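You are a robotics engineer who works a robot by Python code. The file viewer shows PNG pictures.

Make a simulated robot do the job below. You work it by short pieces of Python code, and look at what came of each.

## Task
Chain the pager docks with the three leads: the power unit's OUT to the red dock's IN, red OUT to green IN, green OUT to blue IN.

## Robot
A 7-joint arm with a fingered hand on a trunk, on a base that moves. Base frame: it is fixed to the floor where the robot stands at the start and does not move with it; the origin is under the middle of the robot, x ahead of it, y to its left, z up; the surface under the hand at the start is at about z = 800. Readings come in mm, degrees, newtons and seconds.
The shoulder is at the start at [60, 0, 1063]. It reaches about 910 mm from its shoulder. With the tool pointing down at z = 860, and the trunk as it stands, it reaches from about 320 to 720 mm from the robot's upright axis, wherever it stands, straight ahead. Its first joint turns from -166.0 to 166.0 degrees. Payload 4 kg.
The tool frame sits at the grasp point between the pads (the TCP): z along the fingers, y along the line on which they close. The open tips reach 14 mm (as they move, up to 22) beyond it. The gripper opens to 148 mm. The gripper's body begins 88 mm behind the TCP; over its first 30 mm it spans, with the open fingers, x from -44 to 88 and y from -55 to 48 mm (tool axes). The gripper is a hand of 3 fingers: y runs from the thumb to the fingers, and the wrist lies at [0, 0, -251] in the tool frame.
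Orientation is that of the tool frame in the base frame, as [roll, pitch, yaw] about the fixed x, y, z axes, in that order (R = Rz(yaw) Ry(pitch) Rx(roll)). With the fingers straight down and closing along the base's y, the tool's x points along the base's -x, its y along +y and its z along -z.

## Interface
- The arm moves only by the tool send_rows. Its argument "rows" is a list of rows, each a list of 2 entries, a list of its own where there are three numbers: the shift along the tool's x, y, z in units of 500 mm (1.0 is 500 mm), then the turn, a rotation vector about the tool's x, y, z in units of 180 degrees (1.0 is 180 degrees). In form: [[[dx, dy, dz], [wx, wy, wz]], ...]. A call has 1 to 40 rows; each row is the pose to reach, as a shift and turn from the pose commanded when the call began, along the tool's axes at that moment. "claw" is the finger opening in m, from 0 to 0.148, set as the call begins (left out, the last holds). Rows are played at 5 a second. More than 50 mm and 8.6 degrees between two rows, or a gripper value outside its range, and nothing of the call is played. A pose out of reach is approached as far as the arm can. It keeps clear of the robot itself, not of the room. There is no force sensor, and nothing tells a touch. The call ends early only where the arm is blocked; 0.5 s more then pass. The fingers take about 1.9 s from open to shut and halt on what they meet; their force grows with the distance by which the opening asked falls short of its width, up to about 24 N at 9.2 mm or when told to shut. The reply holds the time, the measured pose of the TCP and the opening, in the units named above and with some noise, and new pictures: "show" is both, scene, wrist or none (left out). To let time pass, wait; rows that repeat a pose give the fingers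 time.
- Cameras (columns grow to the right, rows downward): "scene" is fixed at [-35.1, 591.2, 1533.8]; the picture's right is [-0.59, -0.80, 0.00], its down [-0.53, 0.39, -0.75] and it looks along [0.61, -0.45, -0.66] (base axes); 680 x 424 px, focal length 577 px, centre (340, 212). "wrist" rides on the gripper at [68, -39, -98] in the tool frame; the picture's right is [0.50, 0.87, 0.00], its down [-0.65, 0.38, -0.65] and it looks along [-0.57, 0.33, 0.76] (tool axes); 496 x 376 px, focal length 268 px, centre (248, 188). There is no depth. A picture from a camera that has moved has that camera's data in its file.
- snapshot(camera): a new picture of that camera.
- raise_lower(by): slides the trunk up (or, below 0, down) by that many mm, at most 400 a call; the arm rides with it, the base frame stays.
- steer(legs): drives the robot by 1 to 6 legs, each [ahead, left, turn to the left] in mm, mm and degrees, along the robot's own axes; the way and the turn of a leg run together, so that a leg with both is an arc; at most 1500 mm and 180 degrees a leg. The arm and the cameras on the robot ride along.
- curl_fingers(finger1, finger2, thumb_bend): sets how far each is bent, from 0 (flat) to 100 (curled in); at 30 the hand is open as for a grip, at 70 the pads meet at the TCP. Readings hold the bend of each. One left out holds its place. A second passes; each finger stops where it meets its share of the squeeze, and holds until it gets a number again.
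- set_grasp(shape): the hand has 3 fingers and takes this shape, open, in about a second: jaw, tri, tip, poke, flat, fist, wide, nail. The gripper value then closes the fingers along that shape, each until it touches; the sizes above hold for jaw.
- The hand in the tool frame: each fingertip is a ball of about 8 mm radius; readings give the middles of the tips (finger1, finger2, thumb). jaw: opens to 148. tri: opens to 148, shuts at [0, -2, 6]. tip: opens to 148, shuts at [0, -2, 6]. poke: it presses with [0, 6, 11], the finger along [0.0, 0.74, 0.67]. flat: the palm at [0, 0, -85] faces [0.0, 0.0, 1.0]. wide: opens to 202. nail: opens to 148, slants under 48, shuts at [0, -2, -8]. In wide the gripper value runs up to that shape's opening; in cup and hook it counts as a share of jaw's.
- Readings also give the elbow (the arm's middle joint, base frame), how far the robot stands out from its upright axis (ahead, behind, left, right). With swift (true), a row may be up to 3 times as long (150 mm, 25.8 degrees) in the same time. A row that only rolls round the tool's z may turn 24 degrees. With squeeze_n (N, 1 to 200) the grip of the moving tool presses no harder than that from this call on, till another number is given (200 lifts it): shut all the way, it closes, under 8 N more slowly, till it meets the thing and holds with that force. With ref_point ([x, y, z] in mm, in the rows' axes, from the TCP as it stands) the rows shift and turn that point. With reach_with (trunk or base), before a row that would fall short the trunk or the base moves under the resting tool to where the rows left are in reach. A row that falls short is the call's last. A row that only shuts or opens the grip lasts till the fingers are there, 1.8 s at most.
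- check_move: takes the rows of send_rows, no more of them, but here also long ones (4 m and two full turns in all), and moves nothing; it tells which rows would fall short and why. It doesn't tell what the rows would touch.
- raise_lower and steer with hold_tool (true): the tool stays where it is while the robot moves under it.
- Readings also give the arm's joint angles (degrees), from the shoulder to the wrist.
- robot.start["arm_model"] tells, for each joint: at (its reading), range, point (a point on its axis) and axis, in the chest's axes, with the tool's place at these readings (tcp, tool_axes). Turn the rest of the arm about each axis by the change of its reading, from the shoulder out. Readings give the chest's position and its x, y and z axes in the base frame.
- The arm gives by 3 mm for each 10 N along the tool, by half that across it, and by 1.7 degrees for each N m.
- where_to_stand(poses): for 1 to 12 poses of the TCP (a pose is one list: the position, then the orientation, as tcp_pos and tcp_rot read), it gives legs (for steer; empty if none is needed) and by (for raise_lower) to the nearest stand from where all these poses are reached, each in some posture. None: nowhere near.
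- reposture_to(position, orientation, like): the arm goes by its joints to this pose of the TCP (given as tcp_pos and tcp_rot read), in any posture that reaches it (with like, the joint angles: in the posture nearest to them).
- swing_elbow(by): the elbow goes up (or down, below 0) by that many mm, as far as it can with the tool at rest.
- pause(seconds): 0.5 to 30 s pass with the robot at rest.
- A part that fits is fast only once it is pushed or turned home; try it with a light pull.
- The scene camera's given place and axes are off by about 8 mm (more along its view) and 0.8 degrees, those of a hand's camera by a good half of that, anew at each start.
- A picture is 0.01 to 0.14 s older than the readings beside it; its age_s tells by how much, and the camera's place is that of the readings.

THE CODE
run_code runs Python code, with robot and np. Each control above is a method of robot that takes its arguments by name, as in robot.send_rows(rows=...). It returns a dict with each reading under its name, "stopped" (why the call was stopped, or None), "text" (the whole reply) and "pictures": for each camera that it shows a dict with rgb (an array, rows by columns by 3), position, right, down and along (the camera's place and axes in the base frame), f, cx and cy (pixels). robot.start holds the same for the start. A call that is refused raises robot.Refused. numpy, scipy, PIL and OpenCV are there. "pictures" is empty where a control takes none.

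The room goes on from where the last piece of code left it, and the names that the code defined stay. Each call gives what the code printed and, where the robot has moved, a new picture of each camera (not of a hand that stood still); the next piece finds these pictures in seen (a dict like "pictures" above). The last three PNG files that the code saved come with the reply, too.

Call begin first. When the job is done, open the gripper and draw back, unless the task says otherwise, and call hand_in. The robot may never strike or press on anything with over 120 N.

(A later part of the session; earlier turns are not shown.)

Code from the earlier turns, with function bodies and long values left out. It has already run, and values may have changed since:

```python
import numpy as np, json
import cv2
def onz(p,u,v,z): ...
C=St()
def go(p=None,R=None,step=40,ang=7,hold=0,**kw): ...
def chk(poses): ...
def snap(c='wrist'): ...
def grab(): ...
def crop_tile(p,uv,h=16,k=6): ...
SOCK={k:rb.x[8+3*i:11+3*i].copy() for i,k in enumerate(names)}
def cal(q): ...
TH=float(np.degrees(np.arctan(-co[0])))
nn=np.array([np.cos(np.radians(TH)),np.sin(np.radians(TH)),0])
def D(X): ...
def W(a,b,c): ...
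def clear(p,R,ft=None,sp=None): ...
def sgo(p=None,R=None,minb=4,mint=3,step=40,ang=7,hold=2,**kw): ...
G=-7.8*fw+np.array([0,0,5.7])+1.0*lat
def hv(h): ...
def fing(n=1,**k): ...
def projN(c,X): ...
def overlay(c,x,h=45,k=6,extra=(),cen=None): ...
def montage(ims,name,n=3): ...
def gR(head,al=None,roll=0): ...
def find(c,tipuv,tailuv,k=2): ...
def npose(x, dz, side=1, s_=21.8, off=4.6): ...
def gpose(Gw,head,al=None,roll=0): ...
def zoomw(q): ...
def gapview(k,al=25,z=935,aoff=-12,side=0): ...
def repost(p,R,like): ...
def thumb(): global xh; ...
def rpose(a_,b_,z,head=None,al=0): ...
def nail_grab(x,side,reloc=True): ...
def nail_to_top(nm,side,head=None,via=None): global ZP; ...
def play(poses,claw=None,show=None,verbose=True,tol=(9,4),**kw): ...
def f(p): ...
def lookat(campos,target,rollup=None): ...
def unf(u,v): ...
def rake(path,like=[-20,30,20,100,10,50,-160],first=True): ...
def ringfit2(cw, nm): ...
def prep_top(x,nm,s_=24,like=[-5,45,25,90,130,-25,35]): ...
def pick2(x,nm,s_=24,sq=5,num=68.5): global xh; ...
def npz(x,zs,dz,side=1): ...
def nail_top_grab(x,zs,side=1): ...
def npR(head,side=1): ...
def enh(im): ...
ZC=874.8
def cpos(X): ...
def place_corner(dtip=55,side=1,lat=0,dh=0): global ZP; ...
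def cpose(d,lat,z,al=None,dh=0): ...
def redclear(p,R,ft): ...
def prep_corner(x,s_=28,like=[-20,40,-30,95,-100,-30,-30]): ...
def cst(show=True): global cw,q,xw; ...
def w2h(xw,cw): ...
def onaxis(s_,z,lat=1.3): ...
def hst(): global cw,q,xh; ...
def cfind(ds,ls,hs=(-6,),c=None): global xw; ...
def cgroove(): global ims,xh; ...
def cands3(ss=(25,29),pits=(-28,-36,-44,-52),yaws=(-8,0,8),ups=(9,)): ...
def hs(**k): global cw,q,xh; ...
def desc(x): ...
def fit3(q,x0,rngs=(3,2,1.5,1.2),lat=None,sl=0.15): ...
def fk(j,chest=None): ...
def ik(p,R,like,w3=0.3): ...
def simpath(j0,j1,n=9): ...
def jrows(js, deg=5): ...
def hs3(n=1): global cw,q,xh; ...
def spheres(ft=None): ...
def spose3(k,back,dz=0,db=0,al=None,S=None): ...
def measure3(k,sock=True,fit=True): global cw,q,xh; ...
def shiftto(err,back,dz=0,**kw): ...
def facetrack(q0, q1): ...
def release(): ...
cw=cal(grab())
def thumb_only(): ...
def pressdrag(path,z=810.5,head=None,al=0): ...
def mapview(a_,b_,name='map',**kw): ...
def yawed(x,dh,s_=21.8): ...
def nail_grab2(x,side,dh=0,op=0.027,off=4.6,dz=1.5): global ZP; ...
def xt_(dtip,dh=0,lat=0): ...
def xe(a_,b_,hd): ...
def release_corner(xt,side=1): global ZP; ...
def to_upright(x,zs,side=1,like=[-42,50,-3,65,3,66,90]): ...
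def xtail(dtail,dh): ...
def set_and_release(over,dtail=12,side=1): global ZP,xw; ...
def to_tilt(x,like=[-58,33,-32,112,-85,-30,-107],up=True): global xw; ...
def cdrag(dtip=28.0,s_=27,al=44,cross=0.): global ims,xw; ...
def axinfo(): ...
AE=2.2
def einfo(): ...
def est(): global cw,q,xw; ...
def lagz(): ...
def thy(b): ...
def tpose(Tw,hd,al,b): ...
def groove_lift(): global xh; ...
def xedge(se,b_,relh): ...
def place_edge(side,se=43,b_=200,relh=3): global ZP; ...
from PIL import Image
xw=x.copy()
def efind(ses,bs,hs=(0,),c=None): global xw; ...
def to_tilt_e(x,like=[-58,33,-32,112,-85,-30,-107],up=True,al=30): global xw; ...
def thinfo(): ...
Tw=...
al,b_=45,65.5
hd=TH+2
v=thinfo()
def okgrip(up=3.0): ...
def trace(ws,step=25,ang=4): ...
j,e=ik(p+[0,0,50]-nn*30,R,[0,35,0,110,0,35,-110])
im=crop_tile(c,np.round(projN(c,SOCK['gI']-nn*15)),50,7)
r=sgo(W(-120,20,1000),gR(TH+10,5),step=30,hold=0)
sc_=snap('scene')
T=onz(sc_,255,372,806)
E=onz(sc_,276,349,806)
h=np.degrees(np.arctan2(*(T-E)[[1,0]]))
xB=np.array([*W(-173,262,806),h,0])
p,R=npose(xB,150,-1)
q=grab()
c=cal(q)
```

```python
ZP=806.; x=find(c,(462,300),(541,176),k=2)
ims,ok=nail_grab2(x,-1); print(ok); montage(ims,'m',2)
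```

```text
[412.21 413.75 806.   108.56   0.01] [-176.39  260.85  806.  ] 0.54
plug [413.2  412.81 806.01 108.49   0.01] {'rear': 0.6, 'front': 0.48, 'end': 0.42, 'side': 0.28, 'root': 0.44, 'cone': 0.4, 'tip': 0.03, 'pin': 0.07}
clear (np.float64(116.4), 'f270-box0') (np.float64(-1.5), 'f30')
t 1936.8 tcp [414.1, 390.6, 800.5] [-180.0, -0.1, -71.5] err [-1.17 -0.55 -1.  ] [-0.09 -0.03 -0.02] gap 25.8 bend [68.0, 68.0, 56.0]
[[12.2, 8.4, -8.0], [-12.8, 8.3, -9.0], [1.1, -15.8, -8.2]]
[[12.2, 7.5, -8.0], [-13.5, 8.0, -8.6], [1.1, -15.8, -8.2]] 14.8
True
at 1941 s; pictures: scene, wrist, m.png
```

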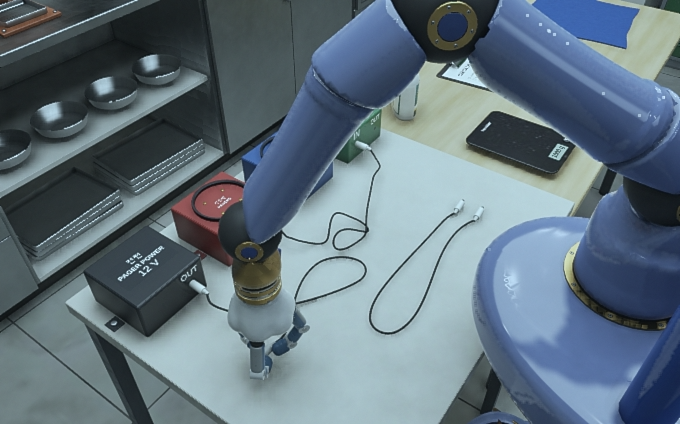

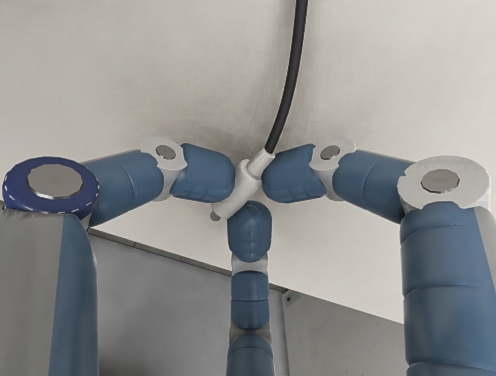

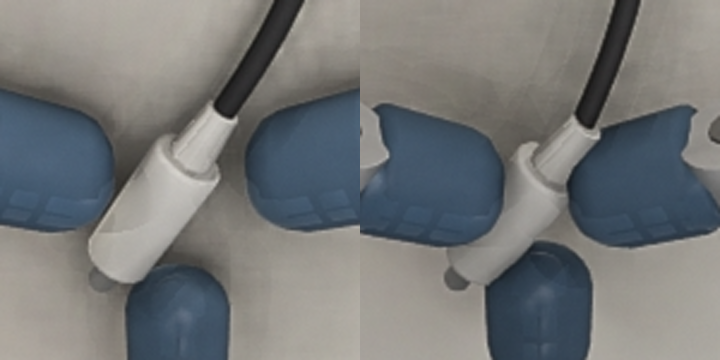

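```python
r=sgo(W(-150,225,870),npR(TH+70,-1),step=10,ang=4,hold=0,verbose=False,mint=0); print(r['finger_gap'])
r=sgo(W(-90,220,912),npR(TH+35,-1),step=10,ang=4,hold=0,verbose=False); print(r['finger_gap'])
r=sgo(W(-30,215,912),npR(TH+5,-1),step=10,ang=4,hold=0,verbose=False); print(r['finger_gap'])
r=sgo(*npz(xedge(60,220,-8),ZC,25,-1),step=8,ang=4,hold=2); print(r['joint angles'],r['finger_gap'])
```

```text
15.4
15.4
15.2
clear (np.float64(21.8), 'f150-box0') (np.float64(96.8), 'f150')
t 1948.7 tcp [632.3, 444.0, 900.3] [-180.0, 0.1, -169.3] err [1.09 0.54 0.5 ] [ 0.02 -0.1   0.12] gap 15.3 bend [72.0, 71.0, 59.0]
[-46.8, 76.8, -19.3, 27.9, 19.2, 76.8, -63.0] 15.3
at 1949 s; pictures: scene, wrist
```

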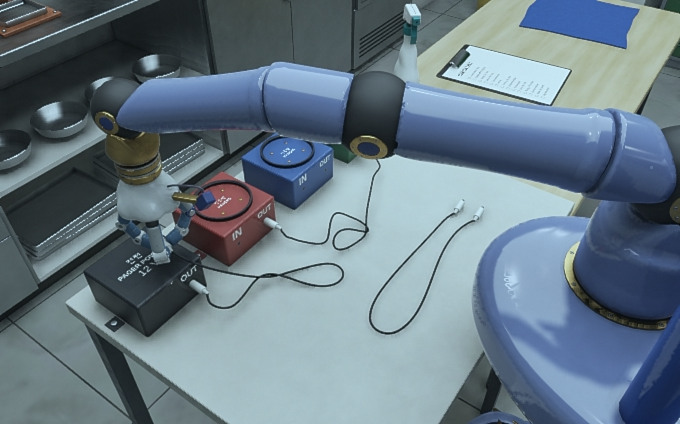

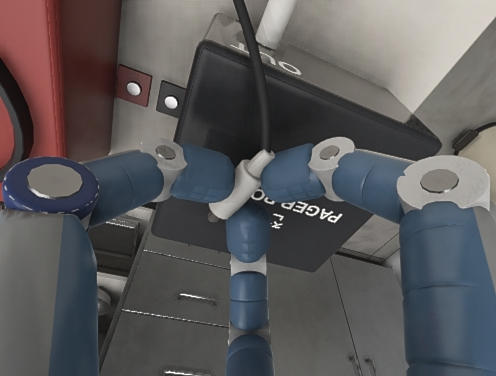

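```python
xt=xedge(44,226,-5); go(*npz(xt,ZC,8,-1),step=5,verbose=False); go(*npz(xt,ZC,2,-1),step=3,hold=1,verbose=False); ims=[zoomw(grab())]
go(claw=0.020,squeeze_n=200,hold=4,verbose=False); ims.append(zoomw(grab())); go(claw=0.024,hold=4,verbose=False); ims.append(zoomw(grab()))
go(claw=0.029,hold=4,verbose=False); ims.append(zoomw(grab()))
montage(ims,'m',4); c=efind((40,44),(222,226,230),(-12,-3,6))
```

```text
score 93 [ 47.  220.3  -9.8]
at 1957 s; pictures: scene, wrist, m.png
```

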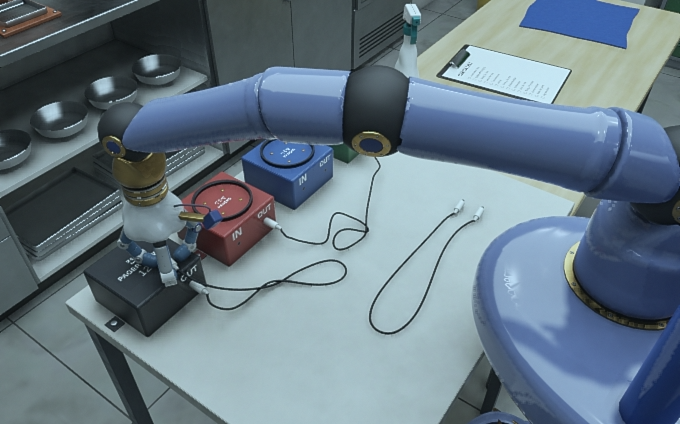

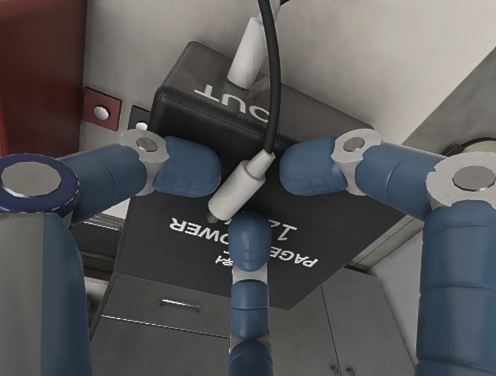

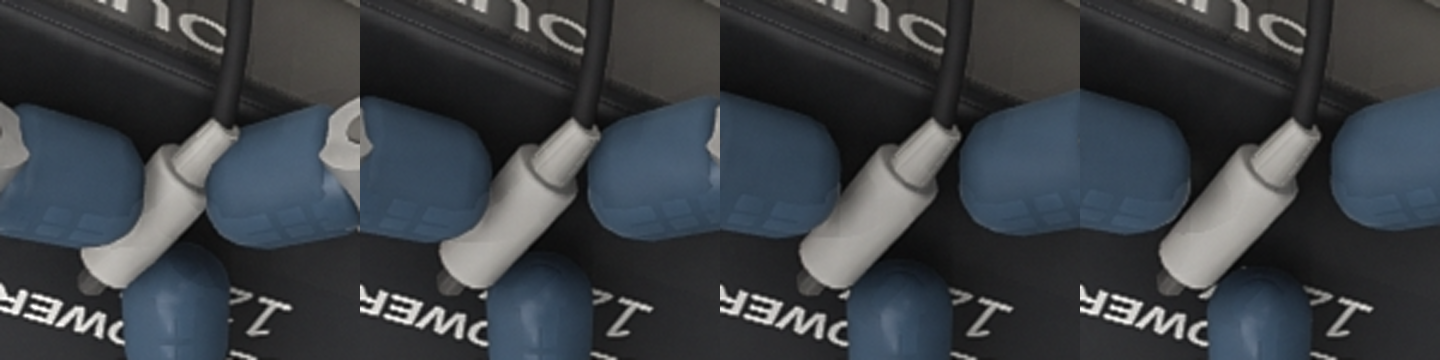

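```python
go(C.p+[0,0,22],step=5,hold=1,verbose=False)
e_=einfo(); c=efind((e_[0]-2,),(222,227),(e_[2]-4,e_[2]+4)); im0=cv2.resize(overlay(c,xw),(360,360))
im1=cv2.resize(to_tilt_e(xw.copy()),(360,360))
def hover_thumb(s_=10.8):
    global hd,al,Tw,v
    hd=TH+np.clip(xw[3]-TH+2,-8,8); al=26
    fing(2,finger1=63.5,finger2=63.5,thumb_bend=55)
    go(*tpose(onaxis(s_,27,.6),hd,al,69),step=4,hold=1,verbose=False,squeeze_n=4); fing(2,thumb_bend=69); est()
    Tw=onaxis(s_,21.5,.6); go(*tpose(Tw,hd,al,69),step=2,hold=2,verbose=False); est(); v=thinfo()
    Tw=Tw+hv(xw[3])*np.clip(v[0]-s_,-2,2)*.8-hv(xw[3]+90)*np.clip(v[1]-0.6,-2,2)*.8; go(*tpose(Tw,hd,al,69),step=1.2,hold=2,verbose=False); est(); v=thinfo()
ims=[im0,im1]; hover_thumb(); montage(ims,'m',5)
```

```text
score 91 [ 47.6 221.2  -9.4]
t 1966.1 tcp [568.2, 429.2, 996.9] [-140.3, 0.0, -80.9] err [ 0.51  0.93 -0.92] [-0.05  0.3  -0.06] gap 20.5 bend [64.0, 64.0, 64.0]
[-76.6, 39.7, -27.0, 99.0, -36.5, 21.5, -98.4] [213.9, 229.7, 1388.2] None
fingers [63.0, 63.0, 55.0] [[18.3, 9.9, 6.0], [-17.8, 10.0, 6.5], [0.1, -35.8, 5.9]] 34.8
clear (np.float64(7.2), 'f150-box0') (np.float64(82.2), 'f150')
t 1970.5 tcp [614.6, 442.8, 901.9] [-150.2, 0.1, -80.8] err [-0.32 -1.37  0.08] [0.07 0.21 0.04] gap 34.8 bend [63.0, 63.0, 55.0]
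[-56.8, 53.6, -9.7, 81.5, -28.8, 25.8, -112.7] [309.9, 241.0, 1315.7]
score 81 [ 48.1 219.4  -9.5]
fingers [63.0, 63.0, 55.0] [[18.3, 9.9, 6.0], [-17.8, 10.0, 6.5], [0.1, -35.8, 5.9]] 34.8
fingers [63.0, 63.0, 68.0] [[18.0, 11.1, 6.0], [-17.8, 10.0, 6.5], [-0.5, -15.0, 8.2]] 16.2
sc 67 edge at s 47.2 tip b 219.3 head -9.7 | G [ 19.5 224.9  18.7] s 27.6 lat 1.0 cmdz 19.3 [[18.0, 11.1, 6.0], [-17.8, 10.0, 6.5], [0.3, -10.8, 6.0]]
sc 75 edge at s 47.3 tip b 218.7 head -9.4 | G [ 19.4 223.6  14. ] s 27.7 lat 0.4 cmdz 13.8 [[18.0, 11.1, 6.0], [-17.8, 10.0, 6.5], [0.2, -9.7, 5.9]]
   thumb s,lat,z [11.9  0.7 21.5] thumb a-AE 35.0
sc 74 edge at s 47.3 tip b 218.7 head -9.5 | G [ 19.6 223.8  13.7] s 27.6 lat 0.6 cmdz 13.8 [[18.0, 11.1, 6.0], [-17.8, 10.0, 6.5], [0.2, -9.7, 5.9]]
   thumb s,lat,z [11.8  0.9 21.2] thumb a-AE 35.2
at 1979 s; pictures: scene, wrist, m.png
```

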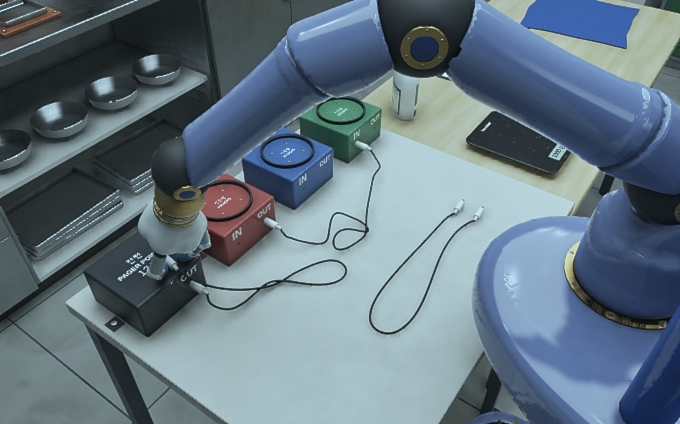

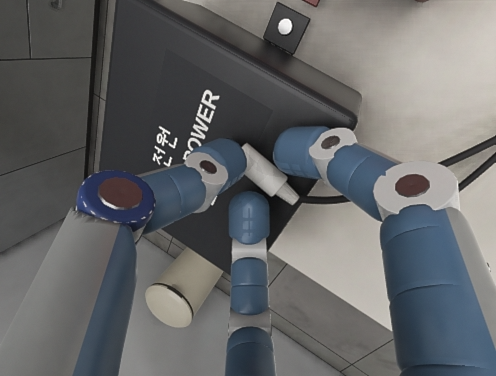

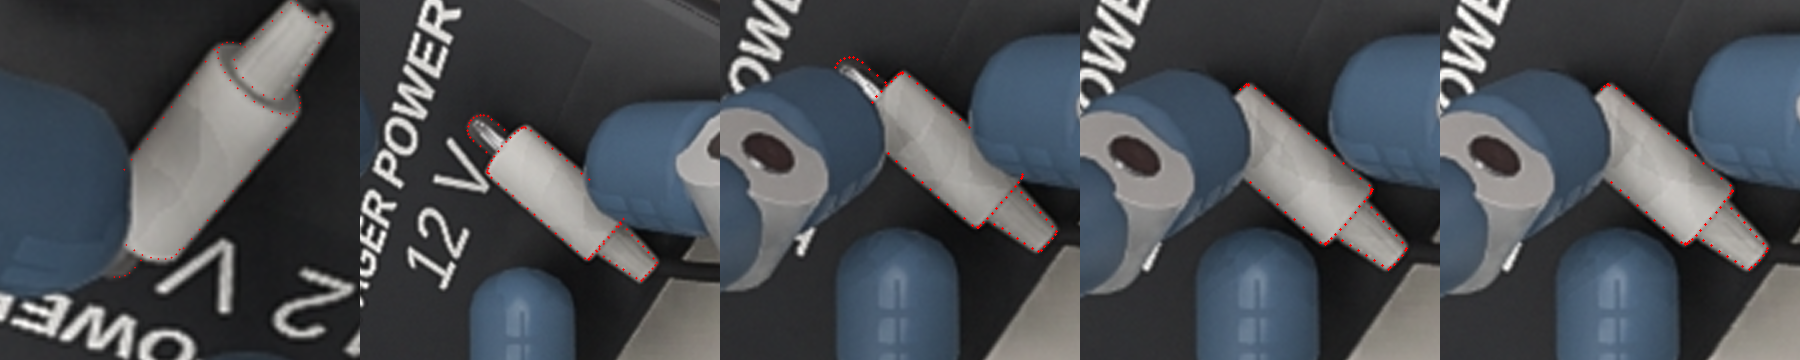

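```python
def clamp_drag(target=17.6,press=True,dirn=None):
    global Tw,v,xw
    if press:
        Tw=Tw.copy(); Tw[2]=ZC+16.8; go(*tpose(Tw,hd,al,69),step=1.2,hold=2,verbose=False); est(); v=thinfo()
    for i in range(7):
        dd=min(6.5,einfo()[0]-target)
        if dd<0.8: return True
        if abs(v[1]-1.2)>2.3 or v[0]>15: print('STOP'); return False
        mv=-hv(hd if dirn is None else dirn)*dd; Tw=Tw+mv-hv(hd+90)*np.clip(v[1]-1.2,-1.2,1.2)*.5; go(*tpose(Tw,hd,al,69),step=1.5,hold=1,verbose=False); xw[:3]+=mv*.9; est(); v=thinfo()
ims=[]; Tw=Tw+hv(hd)*0.6; go(*tpose(Tw,hd,al,69),step=1.2,hold=1,verbose=False)
print(clamp_drag(target=28)); montage(ims,'m',4)
```

```text
sc 75 edge at s 47.5 tip b 219.8 head -9.0 | G [ 21.7 225.1  11.6] s 25.7 lat 1.3 cmdz 9.1 [[18.1, 11.3, 6.0], [-17.8, 11.0, 6.2], [0.2, -9.7, 5.9]]
   thumb s,lat,z [ 9.9  1.5 19.1] thumb a-AE 37.4
sc 77 edge at s 43.6 tip b 220.1 head -8.8 | G [ 15.6 225.8  11.8] s 28.0 lat 1.4 cmdz 9.1 [[18.1, 11.3, 6.0], [-17.8, 11.0, 6.2], [0.2, -9.7, 5.9]]
   thumb s,lat,z [12.2  1.5 19.3] thumb a-AE 31.3
sc 73 edge at s 35.3 tip b 220.5 head -7.9 | G [  8.1 225.8  10.9] s 27.3 lat 1.6 cmdz 9.1 [[18.6, 9.3, 6.5], [-18.6, 9.3, 5.6], [-0.3, -8.3, 6.5]]
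   thumb s,lat,z [12.5  1.9 17.2] thumb a-AE 22.8
sc 75 edge at s 32.8 tip b 220.5 head -7.0 | G [  2.7 225.7  10.8] s 30.3 lat 1.5 cmdz 9.1 [[18.6, 9.3, 6.5], [-18.7, 8.7, 5.4], [-0.4, -10.0, 7.6]]
   thumb s,lat,z [13.5  1.7 16.9] thumb a-AE 19.4
sc 79 edge at s 27.0 tip b 222.1 head -6.9 | G [ -3.  226.8  10.4] s 30.1 lat 1.1 cmdz 9.1 [[18.1, 10.3, 6.7], [-18.5, 7.9, 5.9], [0.1, -10.0, 6.0]]
   thumb s,lat,z [14.   0.8 17.9] thumb a-AE 13.0
True
at 1989 s; pictures: scene, wrist, m.png
```

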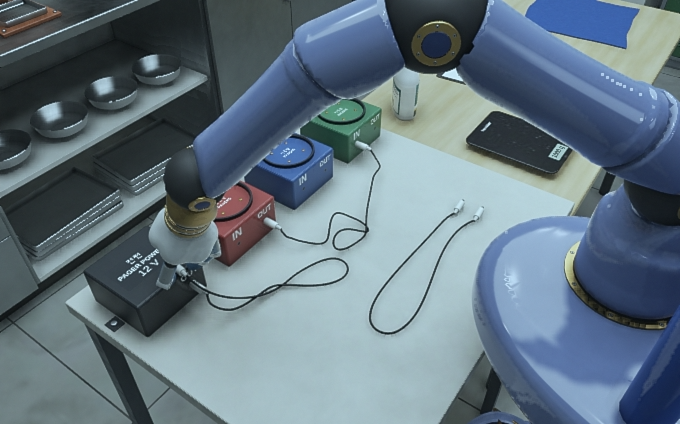

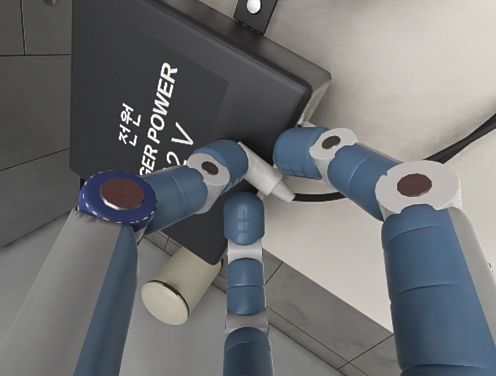

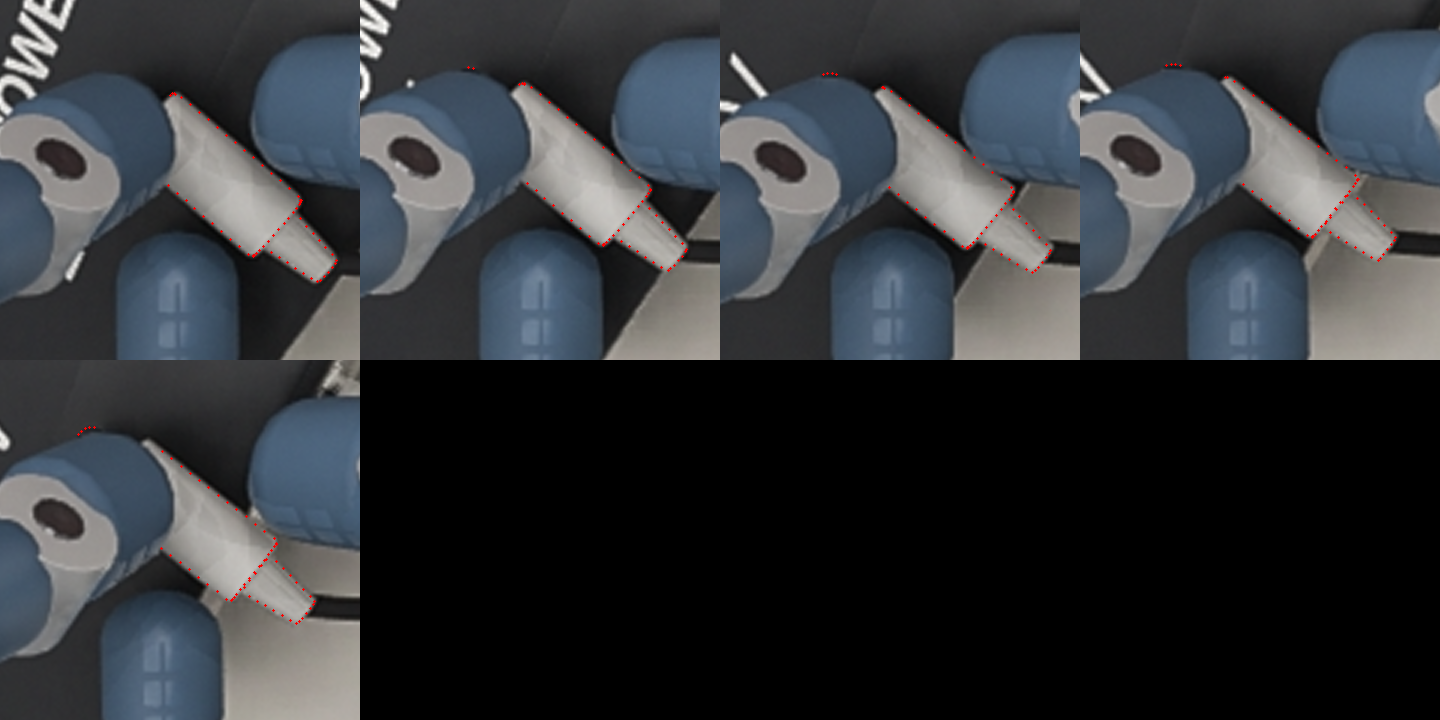

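```python
ims=[]
def tilt_seq():
    global al,hd,Tw,v,b_
    for al,b_ in ((32,68.2),(38,67.2),(43,66.3),(45,65.5)):
        Tw=Tw-hv(hd+90)*np.clip(v[1]-1.0,-1.5,1.5)*.4; hd=hd+np.clip(TH+np.clip(xw[3]-TH-2,-5,5)-hd,-1.5,1.5)
        robot.curl_fingers(thumb_bend=b_+.3)
        go(*tpose(Tw,hd,al,b_),step=1.5,ang=2,hold=1,verbose=False); est(); v=thinfo()
        if abs(v[1]-1.2)>3 : print('STOP'); return False
    print(q['r']['joint angles'],'hd',hd-TH); return True
if clamp_drag(target=17.8,press=False) and v[0]<15: tilt_seq()
montage(ims,'m',4)
```

```text
sc 84 edge at s 20.8 tip b 222.5 head -7.4 | G [ -9.2 227.7  10. ] s 30.3 lat 1.3 cmdz 9.1 [[18.1, 10.3, 6.7], [-19.8, 8.6, 7.1], [0.1, -10.2, 5.9]]
   thumb s,lat,z [14.   1.1 17.7] thumb a-AE 6.9
sc 75 edge at s 16.3 tip b 223.2 head -6.3 | G [-12.5 228.2   9.4] s 29.1 lat 1.8 cmdz 9.1 [[18.1, 10.3, 6.7], [-19.8, 8.6, 7.1], [0.3, -8.6, 5.2]]
   thumb s,lat,z [14.6  1.1 17. ] thumb a-AE 1.8
sc 73 edge at s 18.0 tip b 223.2 head -5.1 | G [-12.3 227.    7.9] s 30.4 lat 1.1 cmdz 6.6 [[18.1, 10.3, 6.7], [-19.8, 8.6, 7.1], [-0.4, -12.1, 6.0]]
   thumb s,lat,z [13.4  1.2 18.2] thumb a-AE 4.7
sc 76 edge at s 17.5 tip b 224.2 head -4.9 | G [-12.7 227.5   5.2] s 30.3 lat 0.8 cmdz 3.9 [[18.1, 10.3, 6.7], [-20.0, 9.6, 7.4], [0.0, -12.8, 7.0]]
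   thumb s,lat,z [13.3  0.7 16.9] thumb a-AE 4.2
sc 85 edge at s 16.2 tip b 223.4 head -3.9 | G [-13.4 227.1   1.4] s 29.8 lat 1.6 cmdz 1.2 [[18.1, 10.3, 6.7], [-20.0, 9.6, 7.4], [0.5, -17.4, 5.3]]
   thumb s,lat,z [11.5  0.8 18.8] thumb a-AE 4.7
sc 83 edge at s 15.8 tip b 223.0 head -3.9 | G [-13.3 226.9  -0.1] s 29.2 lat 1.9 cmdz -0.5 [[18.1, 10.3, 6.7], [-20.0, 9.6, 7.4], [-0.6, -17.2, 6.4]]
   thumb s,lat,z [11.1  2.2 17.1] thumb a-AE 4.9
[-88.5, 63.2, -44.6, 99.9, -30.4, -1.4, -89.2] hd -5.0
at 2005 s; pictures: scene, wrist, m.png
```

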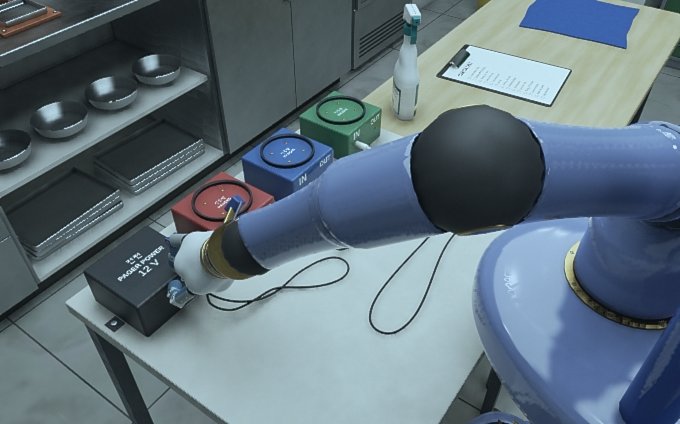

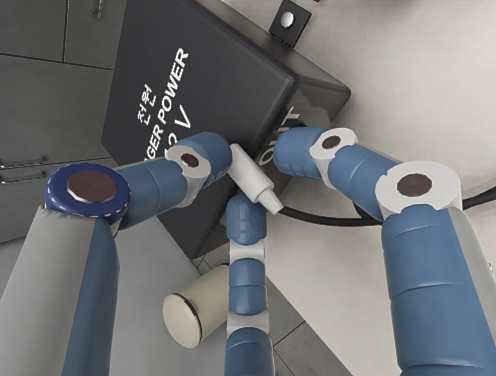

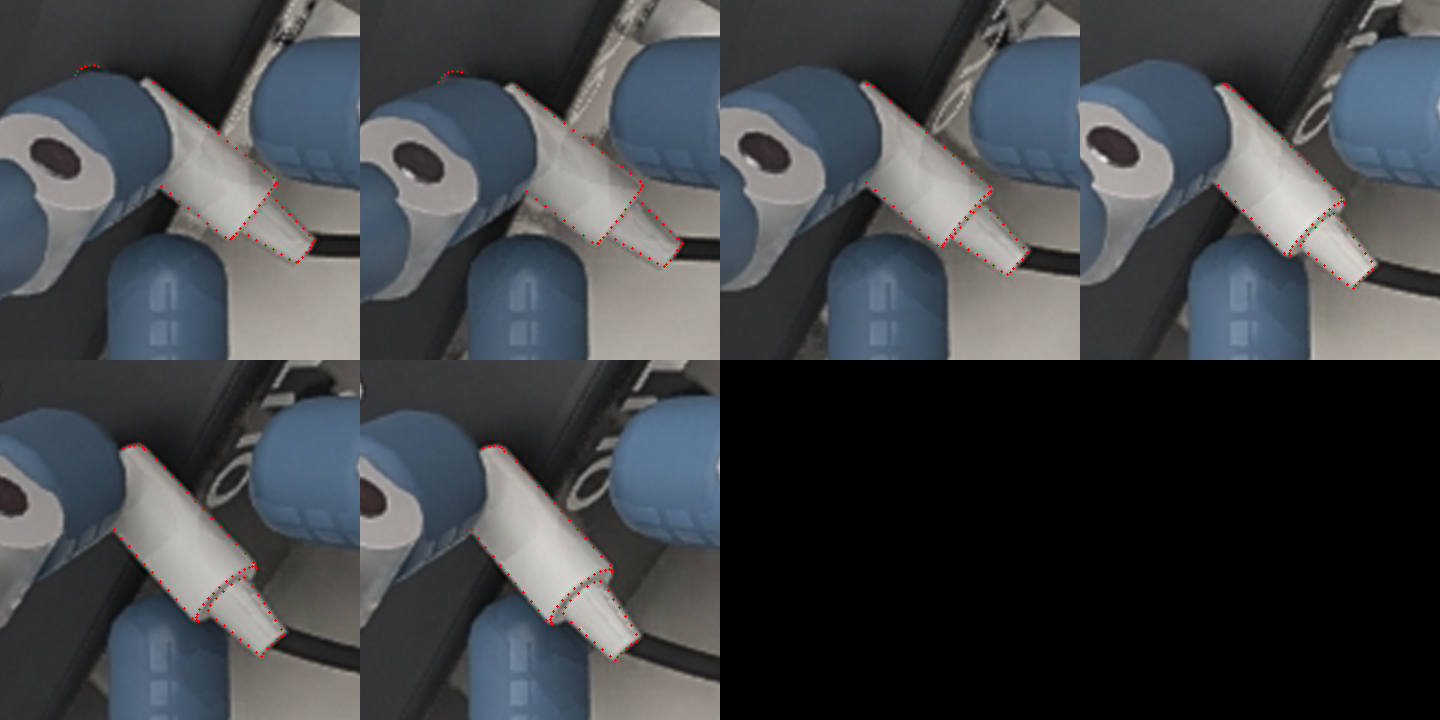

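```python
ims=[]
Tw=Tw-nn*1.0; hd=TH-3.5; go(*tpose(Tw,hd,al,b_),step=1,ang=1,hold=1,verbose=False); est(); v=thinfo()
xh=w2h(xw,cw)
for b in (65.5,66.5,67.4): fing(1,finger1=b,finger2=b)
hs3(1); print(okgrip(3.5))
montage(ims,'m',4)
```

```text
sc 82 edge at s 14.3 tip b 223.1 head -4.1 | G [-15.4 226.7  -0.3] s 29.8 lat 1.5 cmdz -0.5 [[18.1, 10.3, 6.7], [-20.0, 9.6, 7.4], [-0.3, -17.5, 6.3]]
   thumb s,lat,z [11.5  1.9 17.2] thumb a-AE 2.9
fingers [65.0, 65.0, 65.0] [[14.6, 8.9, 6.2], [-14.1, 8.5, 5.4], [-0.3, -17.5, 6.3]] 15.2
fingers [66.0, 66.0, 64.0] [[13.7, 7.9, 5.2], [-14.5, 7.7, 6.1], [-0.3, -17.3, 6.5]] 14.4
fingers [67.0, 66.0, 65.0] [[12.3, 6.9, 6.1], [-11.7, 7.0, 5.8], [0.0, -17.3, 6.0]] 12.4
score 81 s 30.4 lat -0.7 up 5.0 yaw -0.4 pitch -6.8 [[12.3, 6.9, 6.1], [-11.7, 7.0, 5.8], [0.0, -17.3, 6.0]]
True
at 2011 s; pictures: scene, wrist, m.png
```

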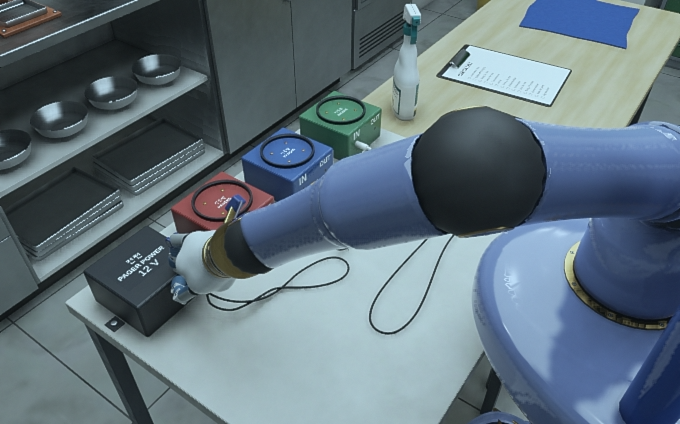

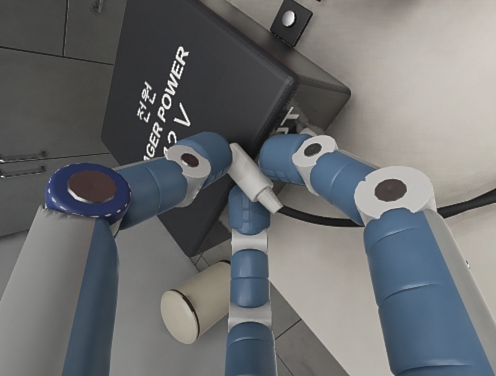

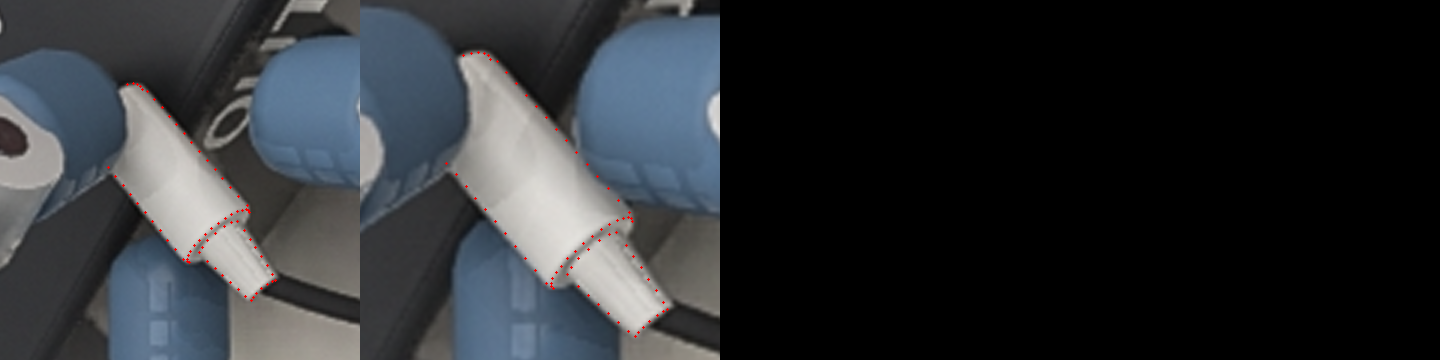

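```python
def lift_seq():
    go(C.p+[0,0,2.5],step=1,hold=1,verbose=False,squeeze_n=3); fing(1,thumb_bend=66.3)
    go(hold=0,verbose=False,squeeze_n=6); fing(2,finger1=68.3,finger2=68.3); hs3(2)
    if not okgrip(3): return False
    go(C.p+[0,0,2.5],step=1,hold=1,verbose=False,squeeze_n=3); fing(1,thumb_bend=67); go(hold=0,verbose=False,squeeze_n=6); fing(1,finger1=68.5,finger2=68.5); hs3(2)
    if not okgrip(2.8): return False
    go(C.p+[0,0,2.5],step=1,hold=1,verbose=False); hs3(2)
    if not okgrip(2.5): return False
    go(C.p+[0,0,5],step=1.5,hold=1,verbose=False); hs3(2)
    if not okgrip(2.5): return False
    go(C.p+[0,0,6]+nn*6,step=2,hold=1,verbose=False); go(C.p+[0,0,9]+nn*24,step=3,hold=1,verbose=False); hs3(1); print(D(C.p+C.R@G)-[AE,0,ZC])
    return okgrip(2.5)
ims=[]; ok=lift_seq(); print(ok); montage(ims,'m',5)
```

```text
fingers [67.0, 67.0, 66.0] [[12.2, 8.0, 5.7], [-11.7, 7.0, 5.8], [0.4, -16.7, 7.5]] 12.0
fingers [68.0, 68.0, 66.0] [[10.4, 5.0, 5.7], [-9.4, 7.2, 4.8], [-0.1, -17.9, 6.8]] 10.2
score 77 s 30.9 lat -0.8 up 5.0 yaw 1.4 pitch -18.0 [[12.7, 5.1, 6.5], [-11.4, 6.7, 6.6], [-0.3, -14.4, 5.8]]
fingers [66.0, 68.0, 67.0] [[12.6, 6.8, 6.5], [-10.6, 6.3, 6.3], [0.1, -14.5, 7.0]] 9.5
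fingers [66.0, 67.0, 67.0] [[12.0, 7.4, 7.4], [-10.2, 6.1, 7.1], [0.0, -13.6, 6.2]] 9.4
score 80 s 31.7 lat -0.9 up 4.1 yaw -2.4 pitch -19.5 [[12.0, 7.4, 7.4], [-10.2, 6.1, 7.1], [0.0, -13.6, 6.2]]
score 89 s 29.9 lat -0.5 up 6.2 yaw -4.6 pitch -29.8 [[11.4, 6.0, 7.8], [-11.4, 5.8, 6.7], [0.0, -13.6, 6.2]]
score 90 s 29.7 lat -0.6 up 6.4 yaw -5.6 pitch -32.2 [[11.4, 6.0, 7.8], [-10.9, 6.1, 7.4], [0.0, -13.6, 6.2]]
score 85 s 29.7 lat -0.6 up 6.3 yaw -5.7 pitch -32.3 [[11.4, 6.0, 7.8], [-10.9, 6.1, 7.4], [0.0, -13.6, 6.2]]
[ 15.35 226.3   26.98]
True
at 2028 s; pictures: scene, wrist, m.png
```

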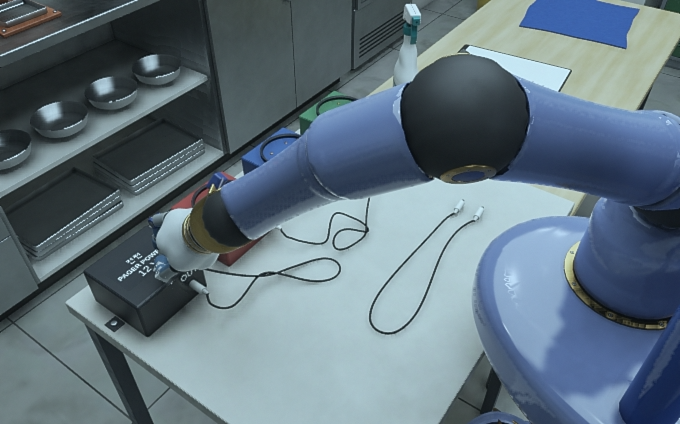

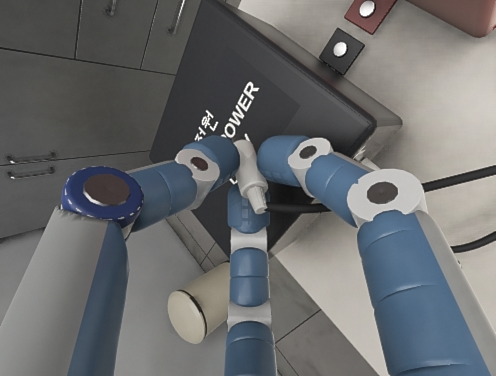

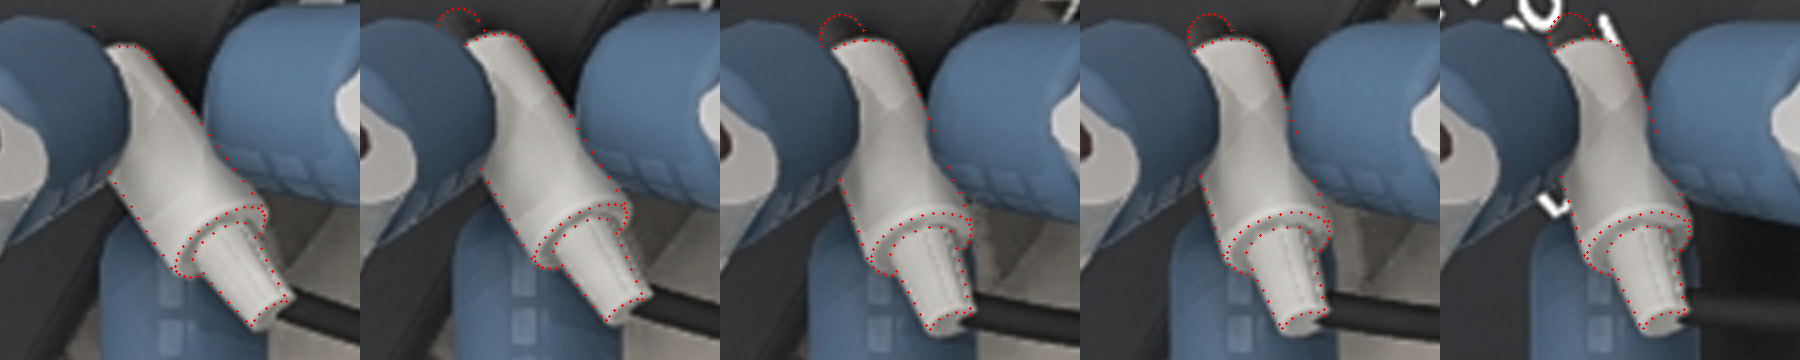

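```python
ims=[]
go(claw=0,squeeze_n=5,hold=5,verbose=False); hs3(2); hs3(1)
k='rI'; AH=min(80,38-xh[4]-1); print(AH,q['r']['joint angles'])
ws=[gpose(W(5,220,912),TH-1,56),gpose(W(-55,160,912),TH+2,66),spose3(k,48,dz=25),spose3(k,30,dz=2)]
j=[-99.8, 73.2, -60.0, 102.7, -26.5, -10.8, -82.4]
for w in ws[1:]+[spose3(k,-12)]:
    j,e=ik(*w,j); print(j,e,np.round(fk(j)[2]),clear(*w))
montage(ims,'m',4)
```

```text
score 79 s 29.5 lat -0.2 up 6.5 yaw -5.3 pitch -34.0 [[9.7, 4.8, 6.6], [-11.0, 5.1, 5.2], [-0.3, -12.5, 5.8]]
score 78 s 29.6 lat -0.2 up 6.5 yaw -5.6 pitch -34.3 [[9.7, 4.8, 6.6], [-11.0, 5.1, 5.2], [-0.3, -12.5, 5.8]]
71.26962408375391 [-81.7, 58.8, -40.0, 95.7, -35.1, 1.6, -92.7]
[-108.   80.  -60.  127.   10.  -35. -109.] 0.0 [  71.  328. 1189.] ((np.float64(55.5), 'f30-box1'), (np.float64(99.5), 'f150'))
[-119.  113.  -60.  130.   16.  -44.  -79.] 0.0 [  25.  280. 1000.] ((np.float64(61.8), 'f270-box1'), (np.float64(42.1), 'f150'))
[-117.  116.  -60.  125.   18.  -42.  -78.] 0.0 [ 38. 277. 984.] ((np.float64(43.8), 'f270-box1'), (np.float64(19.1), 'f150'))
[-104.  108.  -60.  118.   20.  -45.  -94.] 0.0 [  99.  313. 1027.] ((np.float64(1.8), 'f270-box1'), (np.float64(17.1), 'f150'))
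at 2030 s; pictures: scene, wrist, m.png
```

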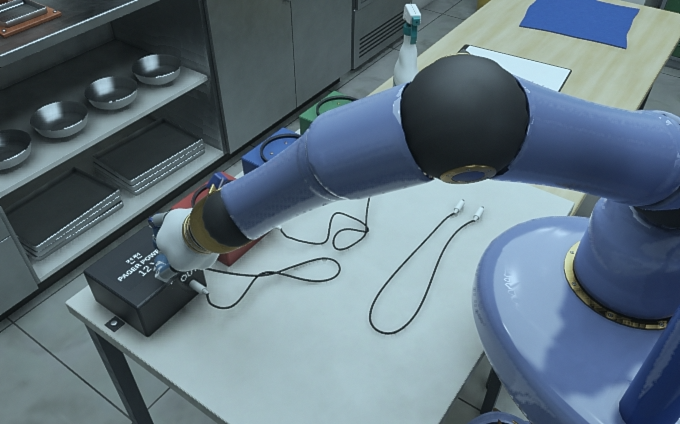

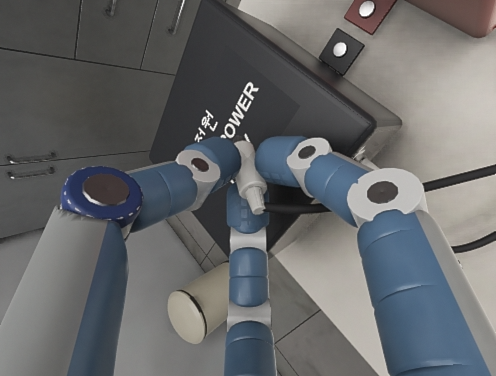

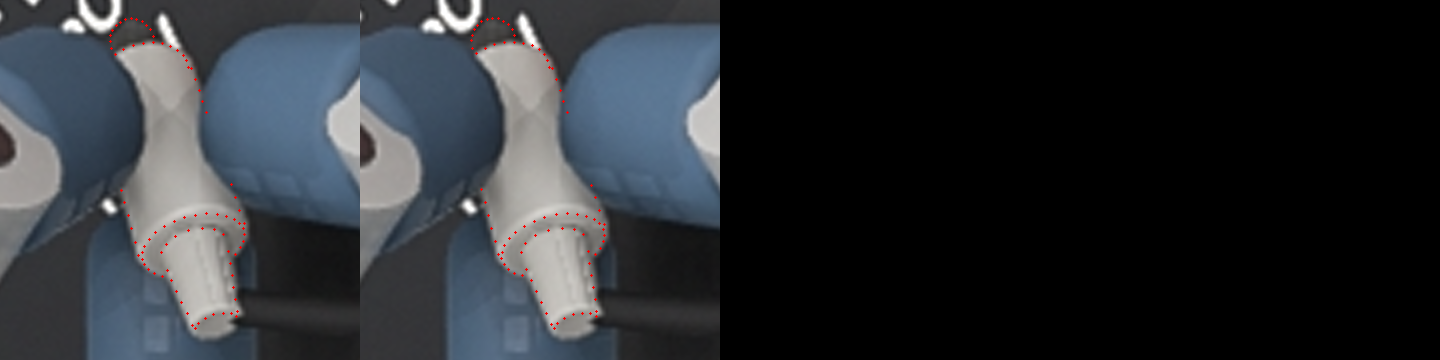

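```python
ims=[]
r=sgo(*ws[0],step=6,ang=2.5,hold=0); print(r['joint angles']); hs3(1)
r=sgo(*ws[1],step=8,ang=2.5,hold=0); print(r['joint angles'],r['elbow']); hs3(1)
AH=min(80,38-xh[4]-1); r=chk([spose3(k,48,dz=25),spose3(k,30,dz=2),spose3(k,-12)])
r=sgo(*spose3(k,48,dz=25),step=7,ang=2.5,hold=0); print(r['joint angles'],r['elbow']); hs3(2)
montage(ims,'m',4)
```

```text
clear (np.float64(21.0), 'f30-box0') (np.float64(96.0), 'f30')
t 2031.2 tcp [597.3, 433.4, 922.7] [-124.2, -0.1, -72.2] err [0.49 0.69 1.05] [-0.16  0.16  0.22] gap 9.5 bend [68.0, 68.0, 67.0]
[-99.2, 72.8, -60.4, 105.7, -23.0, -14.1, -86.8]
score 77 s 29.6 lat -0.3 up 6.2 yaw -6.1 pitch -34.2 [[9.7, 4.8, 6.6], [-10.1, 6.2, 6.0], [-0.6, -13.2, 5.2]]
clear (np.float64(28.8), 'f150-box0') (np.float64(99.6), 'f150')
t 2035.0 tcp [557.2, 355.4, 922.9] [-113.9, -0.1, -69.4] err [-0.3  -0.71  1.46] [-0.06 -0.13  0.02] gap 9.5 bend [68.0, 68.0, 67.0]
[-108.8, 79.8, -60.4, 126.8, 10.1, -34.5, -108.2] [66.1, 327.7, 1191.2]
score 78 s 29.5 lat -0.2 up 6.2 yaw -6.3 pitch -36.1 [[9.7, 4.8, 6.6], [-10.5, 6.3, 6.0], [-0.6, -13.2, 5.2]]
every row is in reach
fingertips at the last pose, as now bent (base frame): [[618.0, 306.0, 834.0], [610.0, 325.0, 834.0], [619.0, 317.0, 852.0]]
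clear (np.float64(52.2), 'f30-box1') (np.float64(40.9), 'f150')
t 2038.0 tcp [553.5, 294.0, 866.7] [-106.9, -0.1, -66.6] err [-0.14 -0.12  0.69] [-0.09 -0.04 -0.25] gap 9.6 bend [68.0, 68.0, 67.0]
[-108.1, 96.9, -52.0, 130.6, 28.0, -51.6, -106.0] [68.2, 324.4, 1083.5]
score 73 s 29.4 lat -0.5 up 6.6 yaw -5.1 pitch -36.4 [[9.7, 4.8, 6.6], [-9.4, 6.3, 6.5], [-0.6, -13.2, 5.2]]
at 2038 s; pictures: scene, wrist, m.png
```

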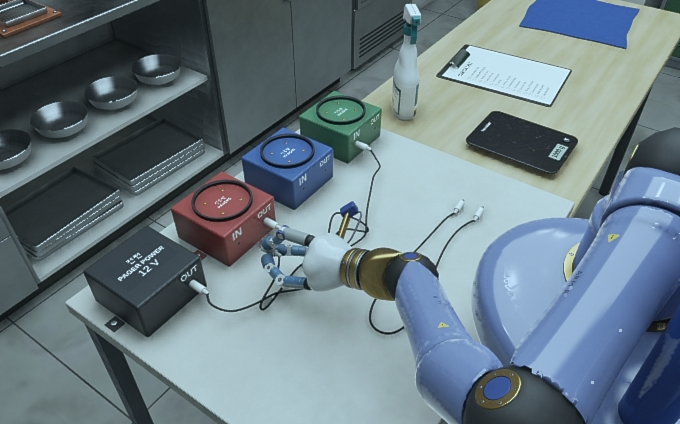

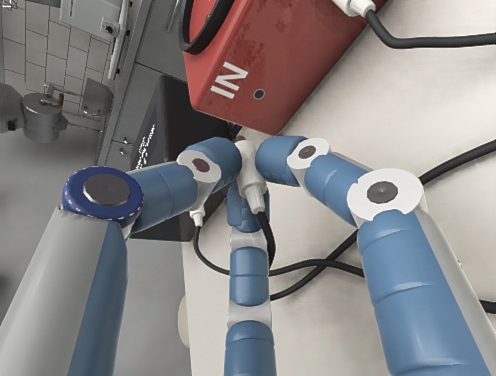

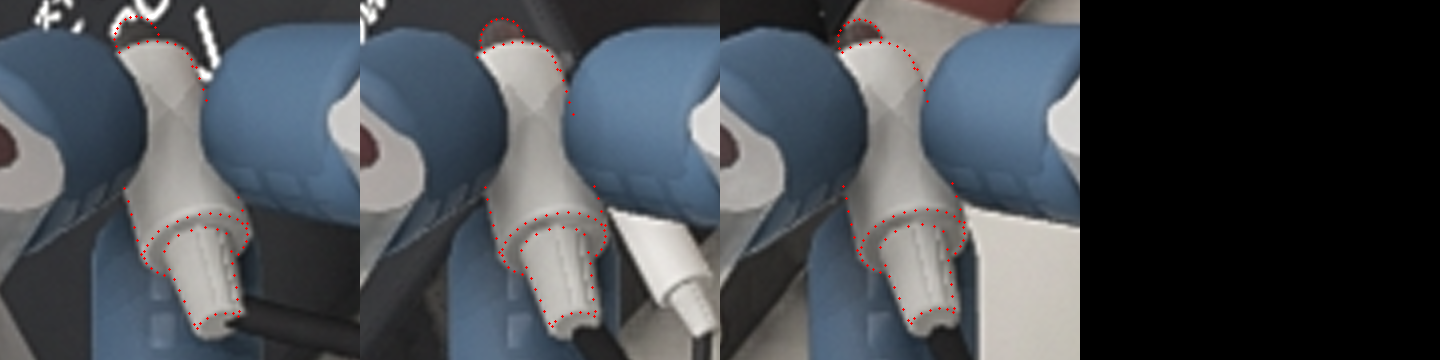

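```python
ims=[]; AH=min(80,38-xh[4]-0.5)
r=sgo(*spose3(k,30,dz=2),step=5,ang=2.5,hold=2); print(r['joint angles'],r['elbow'])
C.Sfix=SOCK[k].copy(); err,ang=measure3(k)
for back in (20,13,8):
    shiftto(err,back); err,ang=measure3(k)
montage(ims,'m',4)
```

```text
clear (np.float64(44.9), 'f270-box1') (np.float64(16.7), 'f150')
t 2040.1 tcp [571.5, 300.6, 843.1] [-106.5, 0.1, -67.1] err [0.91 0.47 0.8 ] [-0.08  0.45  0.21] gap 9.6 bend [68.0, 68.0, 67.0]
[-105.7, 100.6, -51.5, 124.6, 30.9, -49.7, -107.0] [84.3, 320.3, 1059.9]
tip-sock [-30.66   1.59   1.58] ang [-0.26 -1.24] | s,lat,up [29.5 -0.5  6.6] [ -5.7  -36.58] 70 | Sfix [ 0.76 -1.83  0.34] 25.0 lag [-0.2  1.4  0.9] [[9.7, 4.8, 6.6], [-9.4, 6.3, 6.5], [-0.6, -13.2, 5.2]]
tip-sock [-20.21  -0.47   0.07] ang [-0.46 -0.8 ] | s,lat,up [29.5 -0.5  6.5] [ -5.91 -36.6 ] 74 | Sfix [ 0.93 -1.45  0.23] 25.0 lag [-0.5  0.8  0.1] [[9.7, 4.8, 6.6], [-9.4, 6.3, 6.5], [-0.6, -13.2, 5.2]]
tip-sock [-13.41   0.26   0.7 ] ang [-0.39 -0.93] | s,lat,up [29.5 -0.5  6.5] [ -5.88 -36.73] 76 | Sfix [ 1.38 -1.7  -0.57] 25.0 lag [-1.2  0.7 -0. ] [[9.7, 4.8, 6.6], [-9.4, 6.3, 6.5], [-0.6, -13.2, 5.2]]
tip-sock [-7.67 -0.28 -1.34] ang [-0.69 -1.09] | s,lat,up [29.4 -0.5  6.6] [ -6.24 -36.86] 76 | Sfix [ 1.02 -1.55  0.79] 25.0 lag [-0.5  0.3 -1.1] [[9.7, 4.8, 6.6], [-9.4, 6.3, 6.5], [-0.6, -13.2, 5.2]]
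at 2044 s; pictures: scene, wrist, m.png
```

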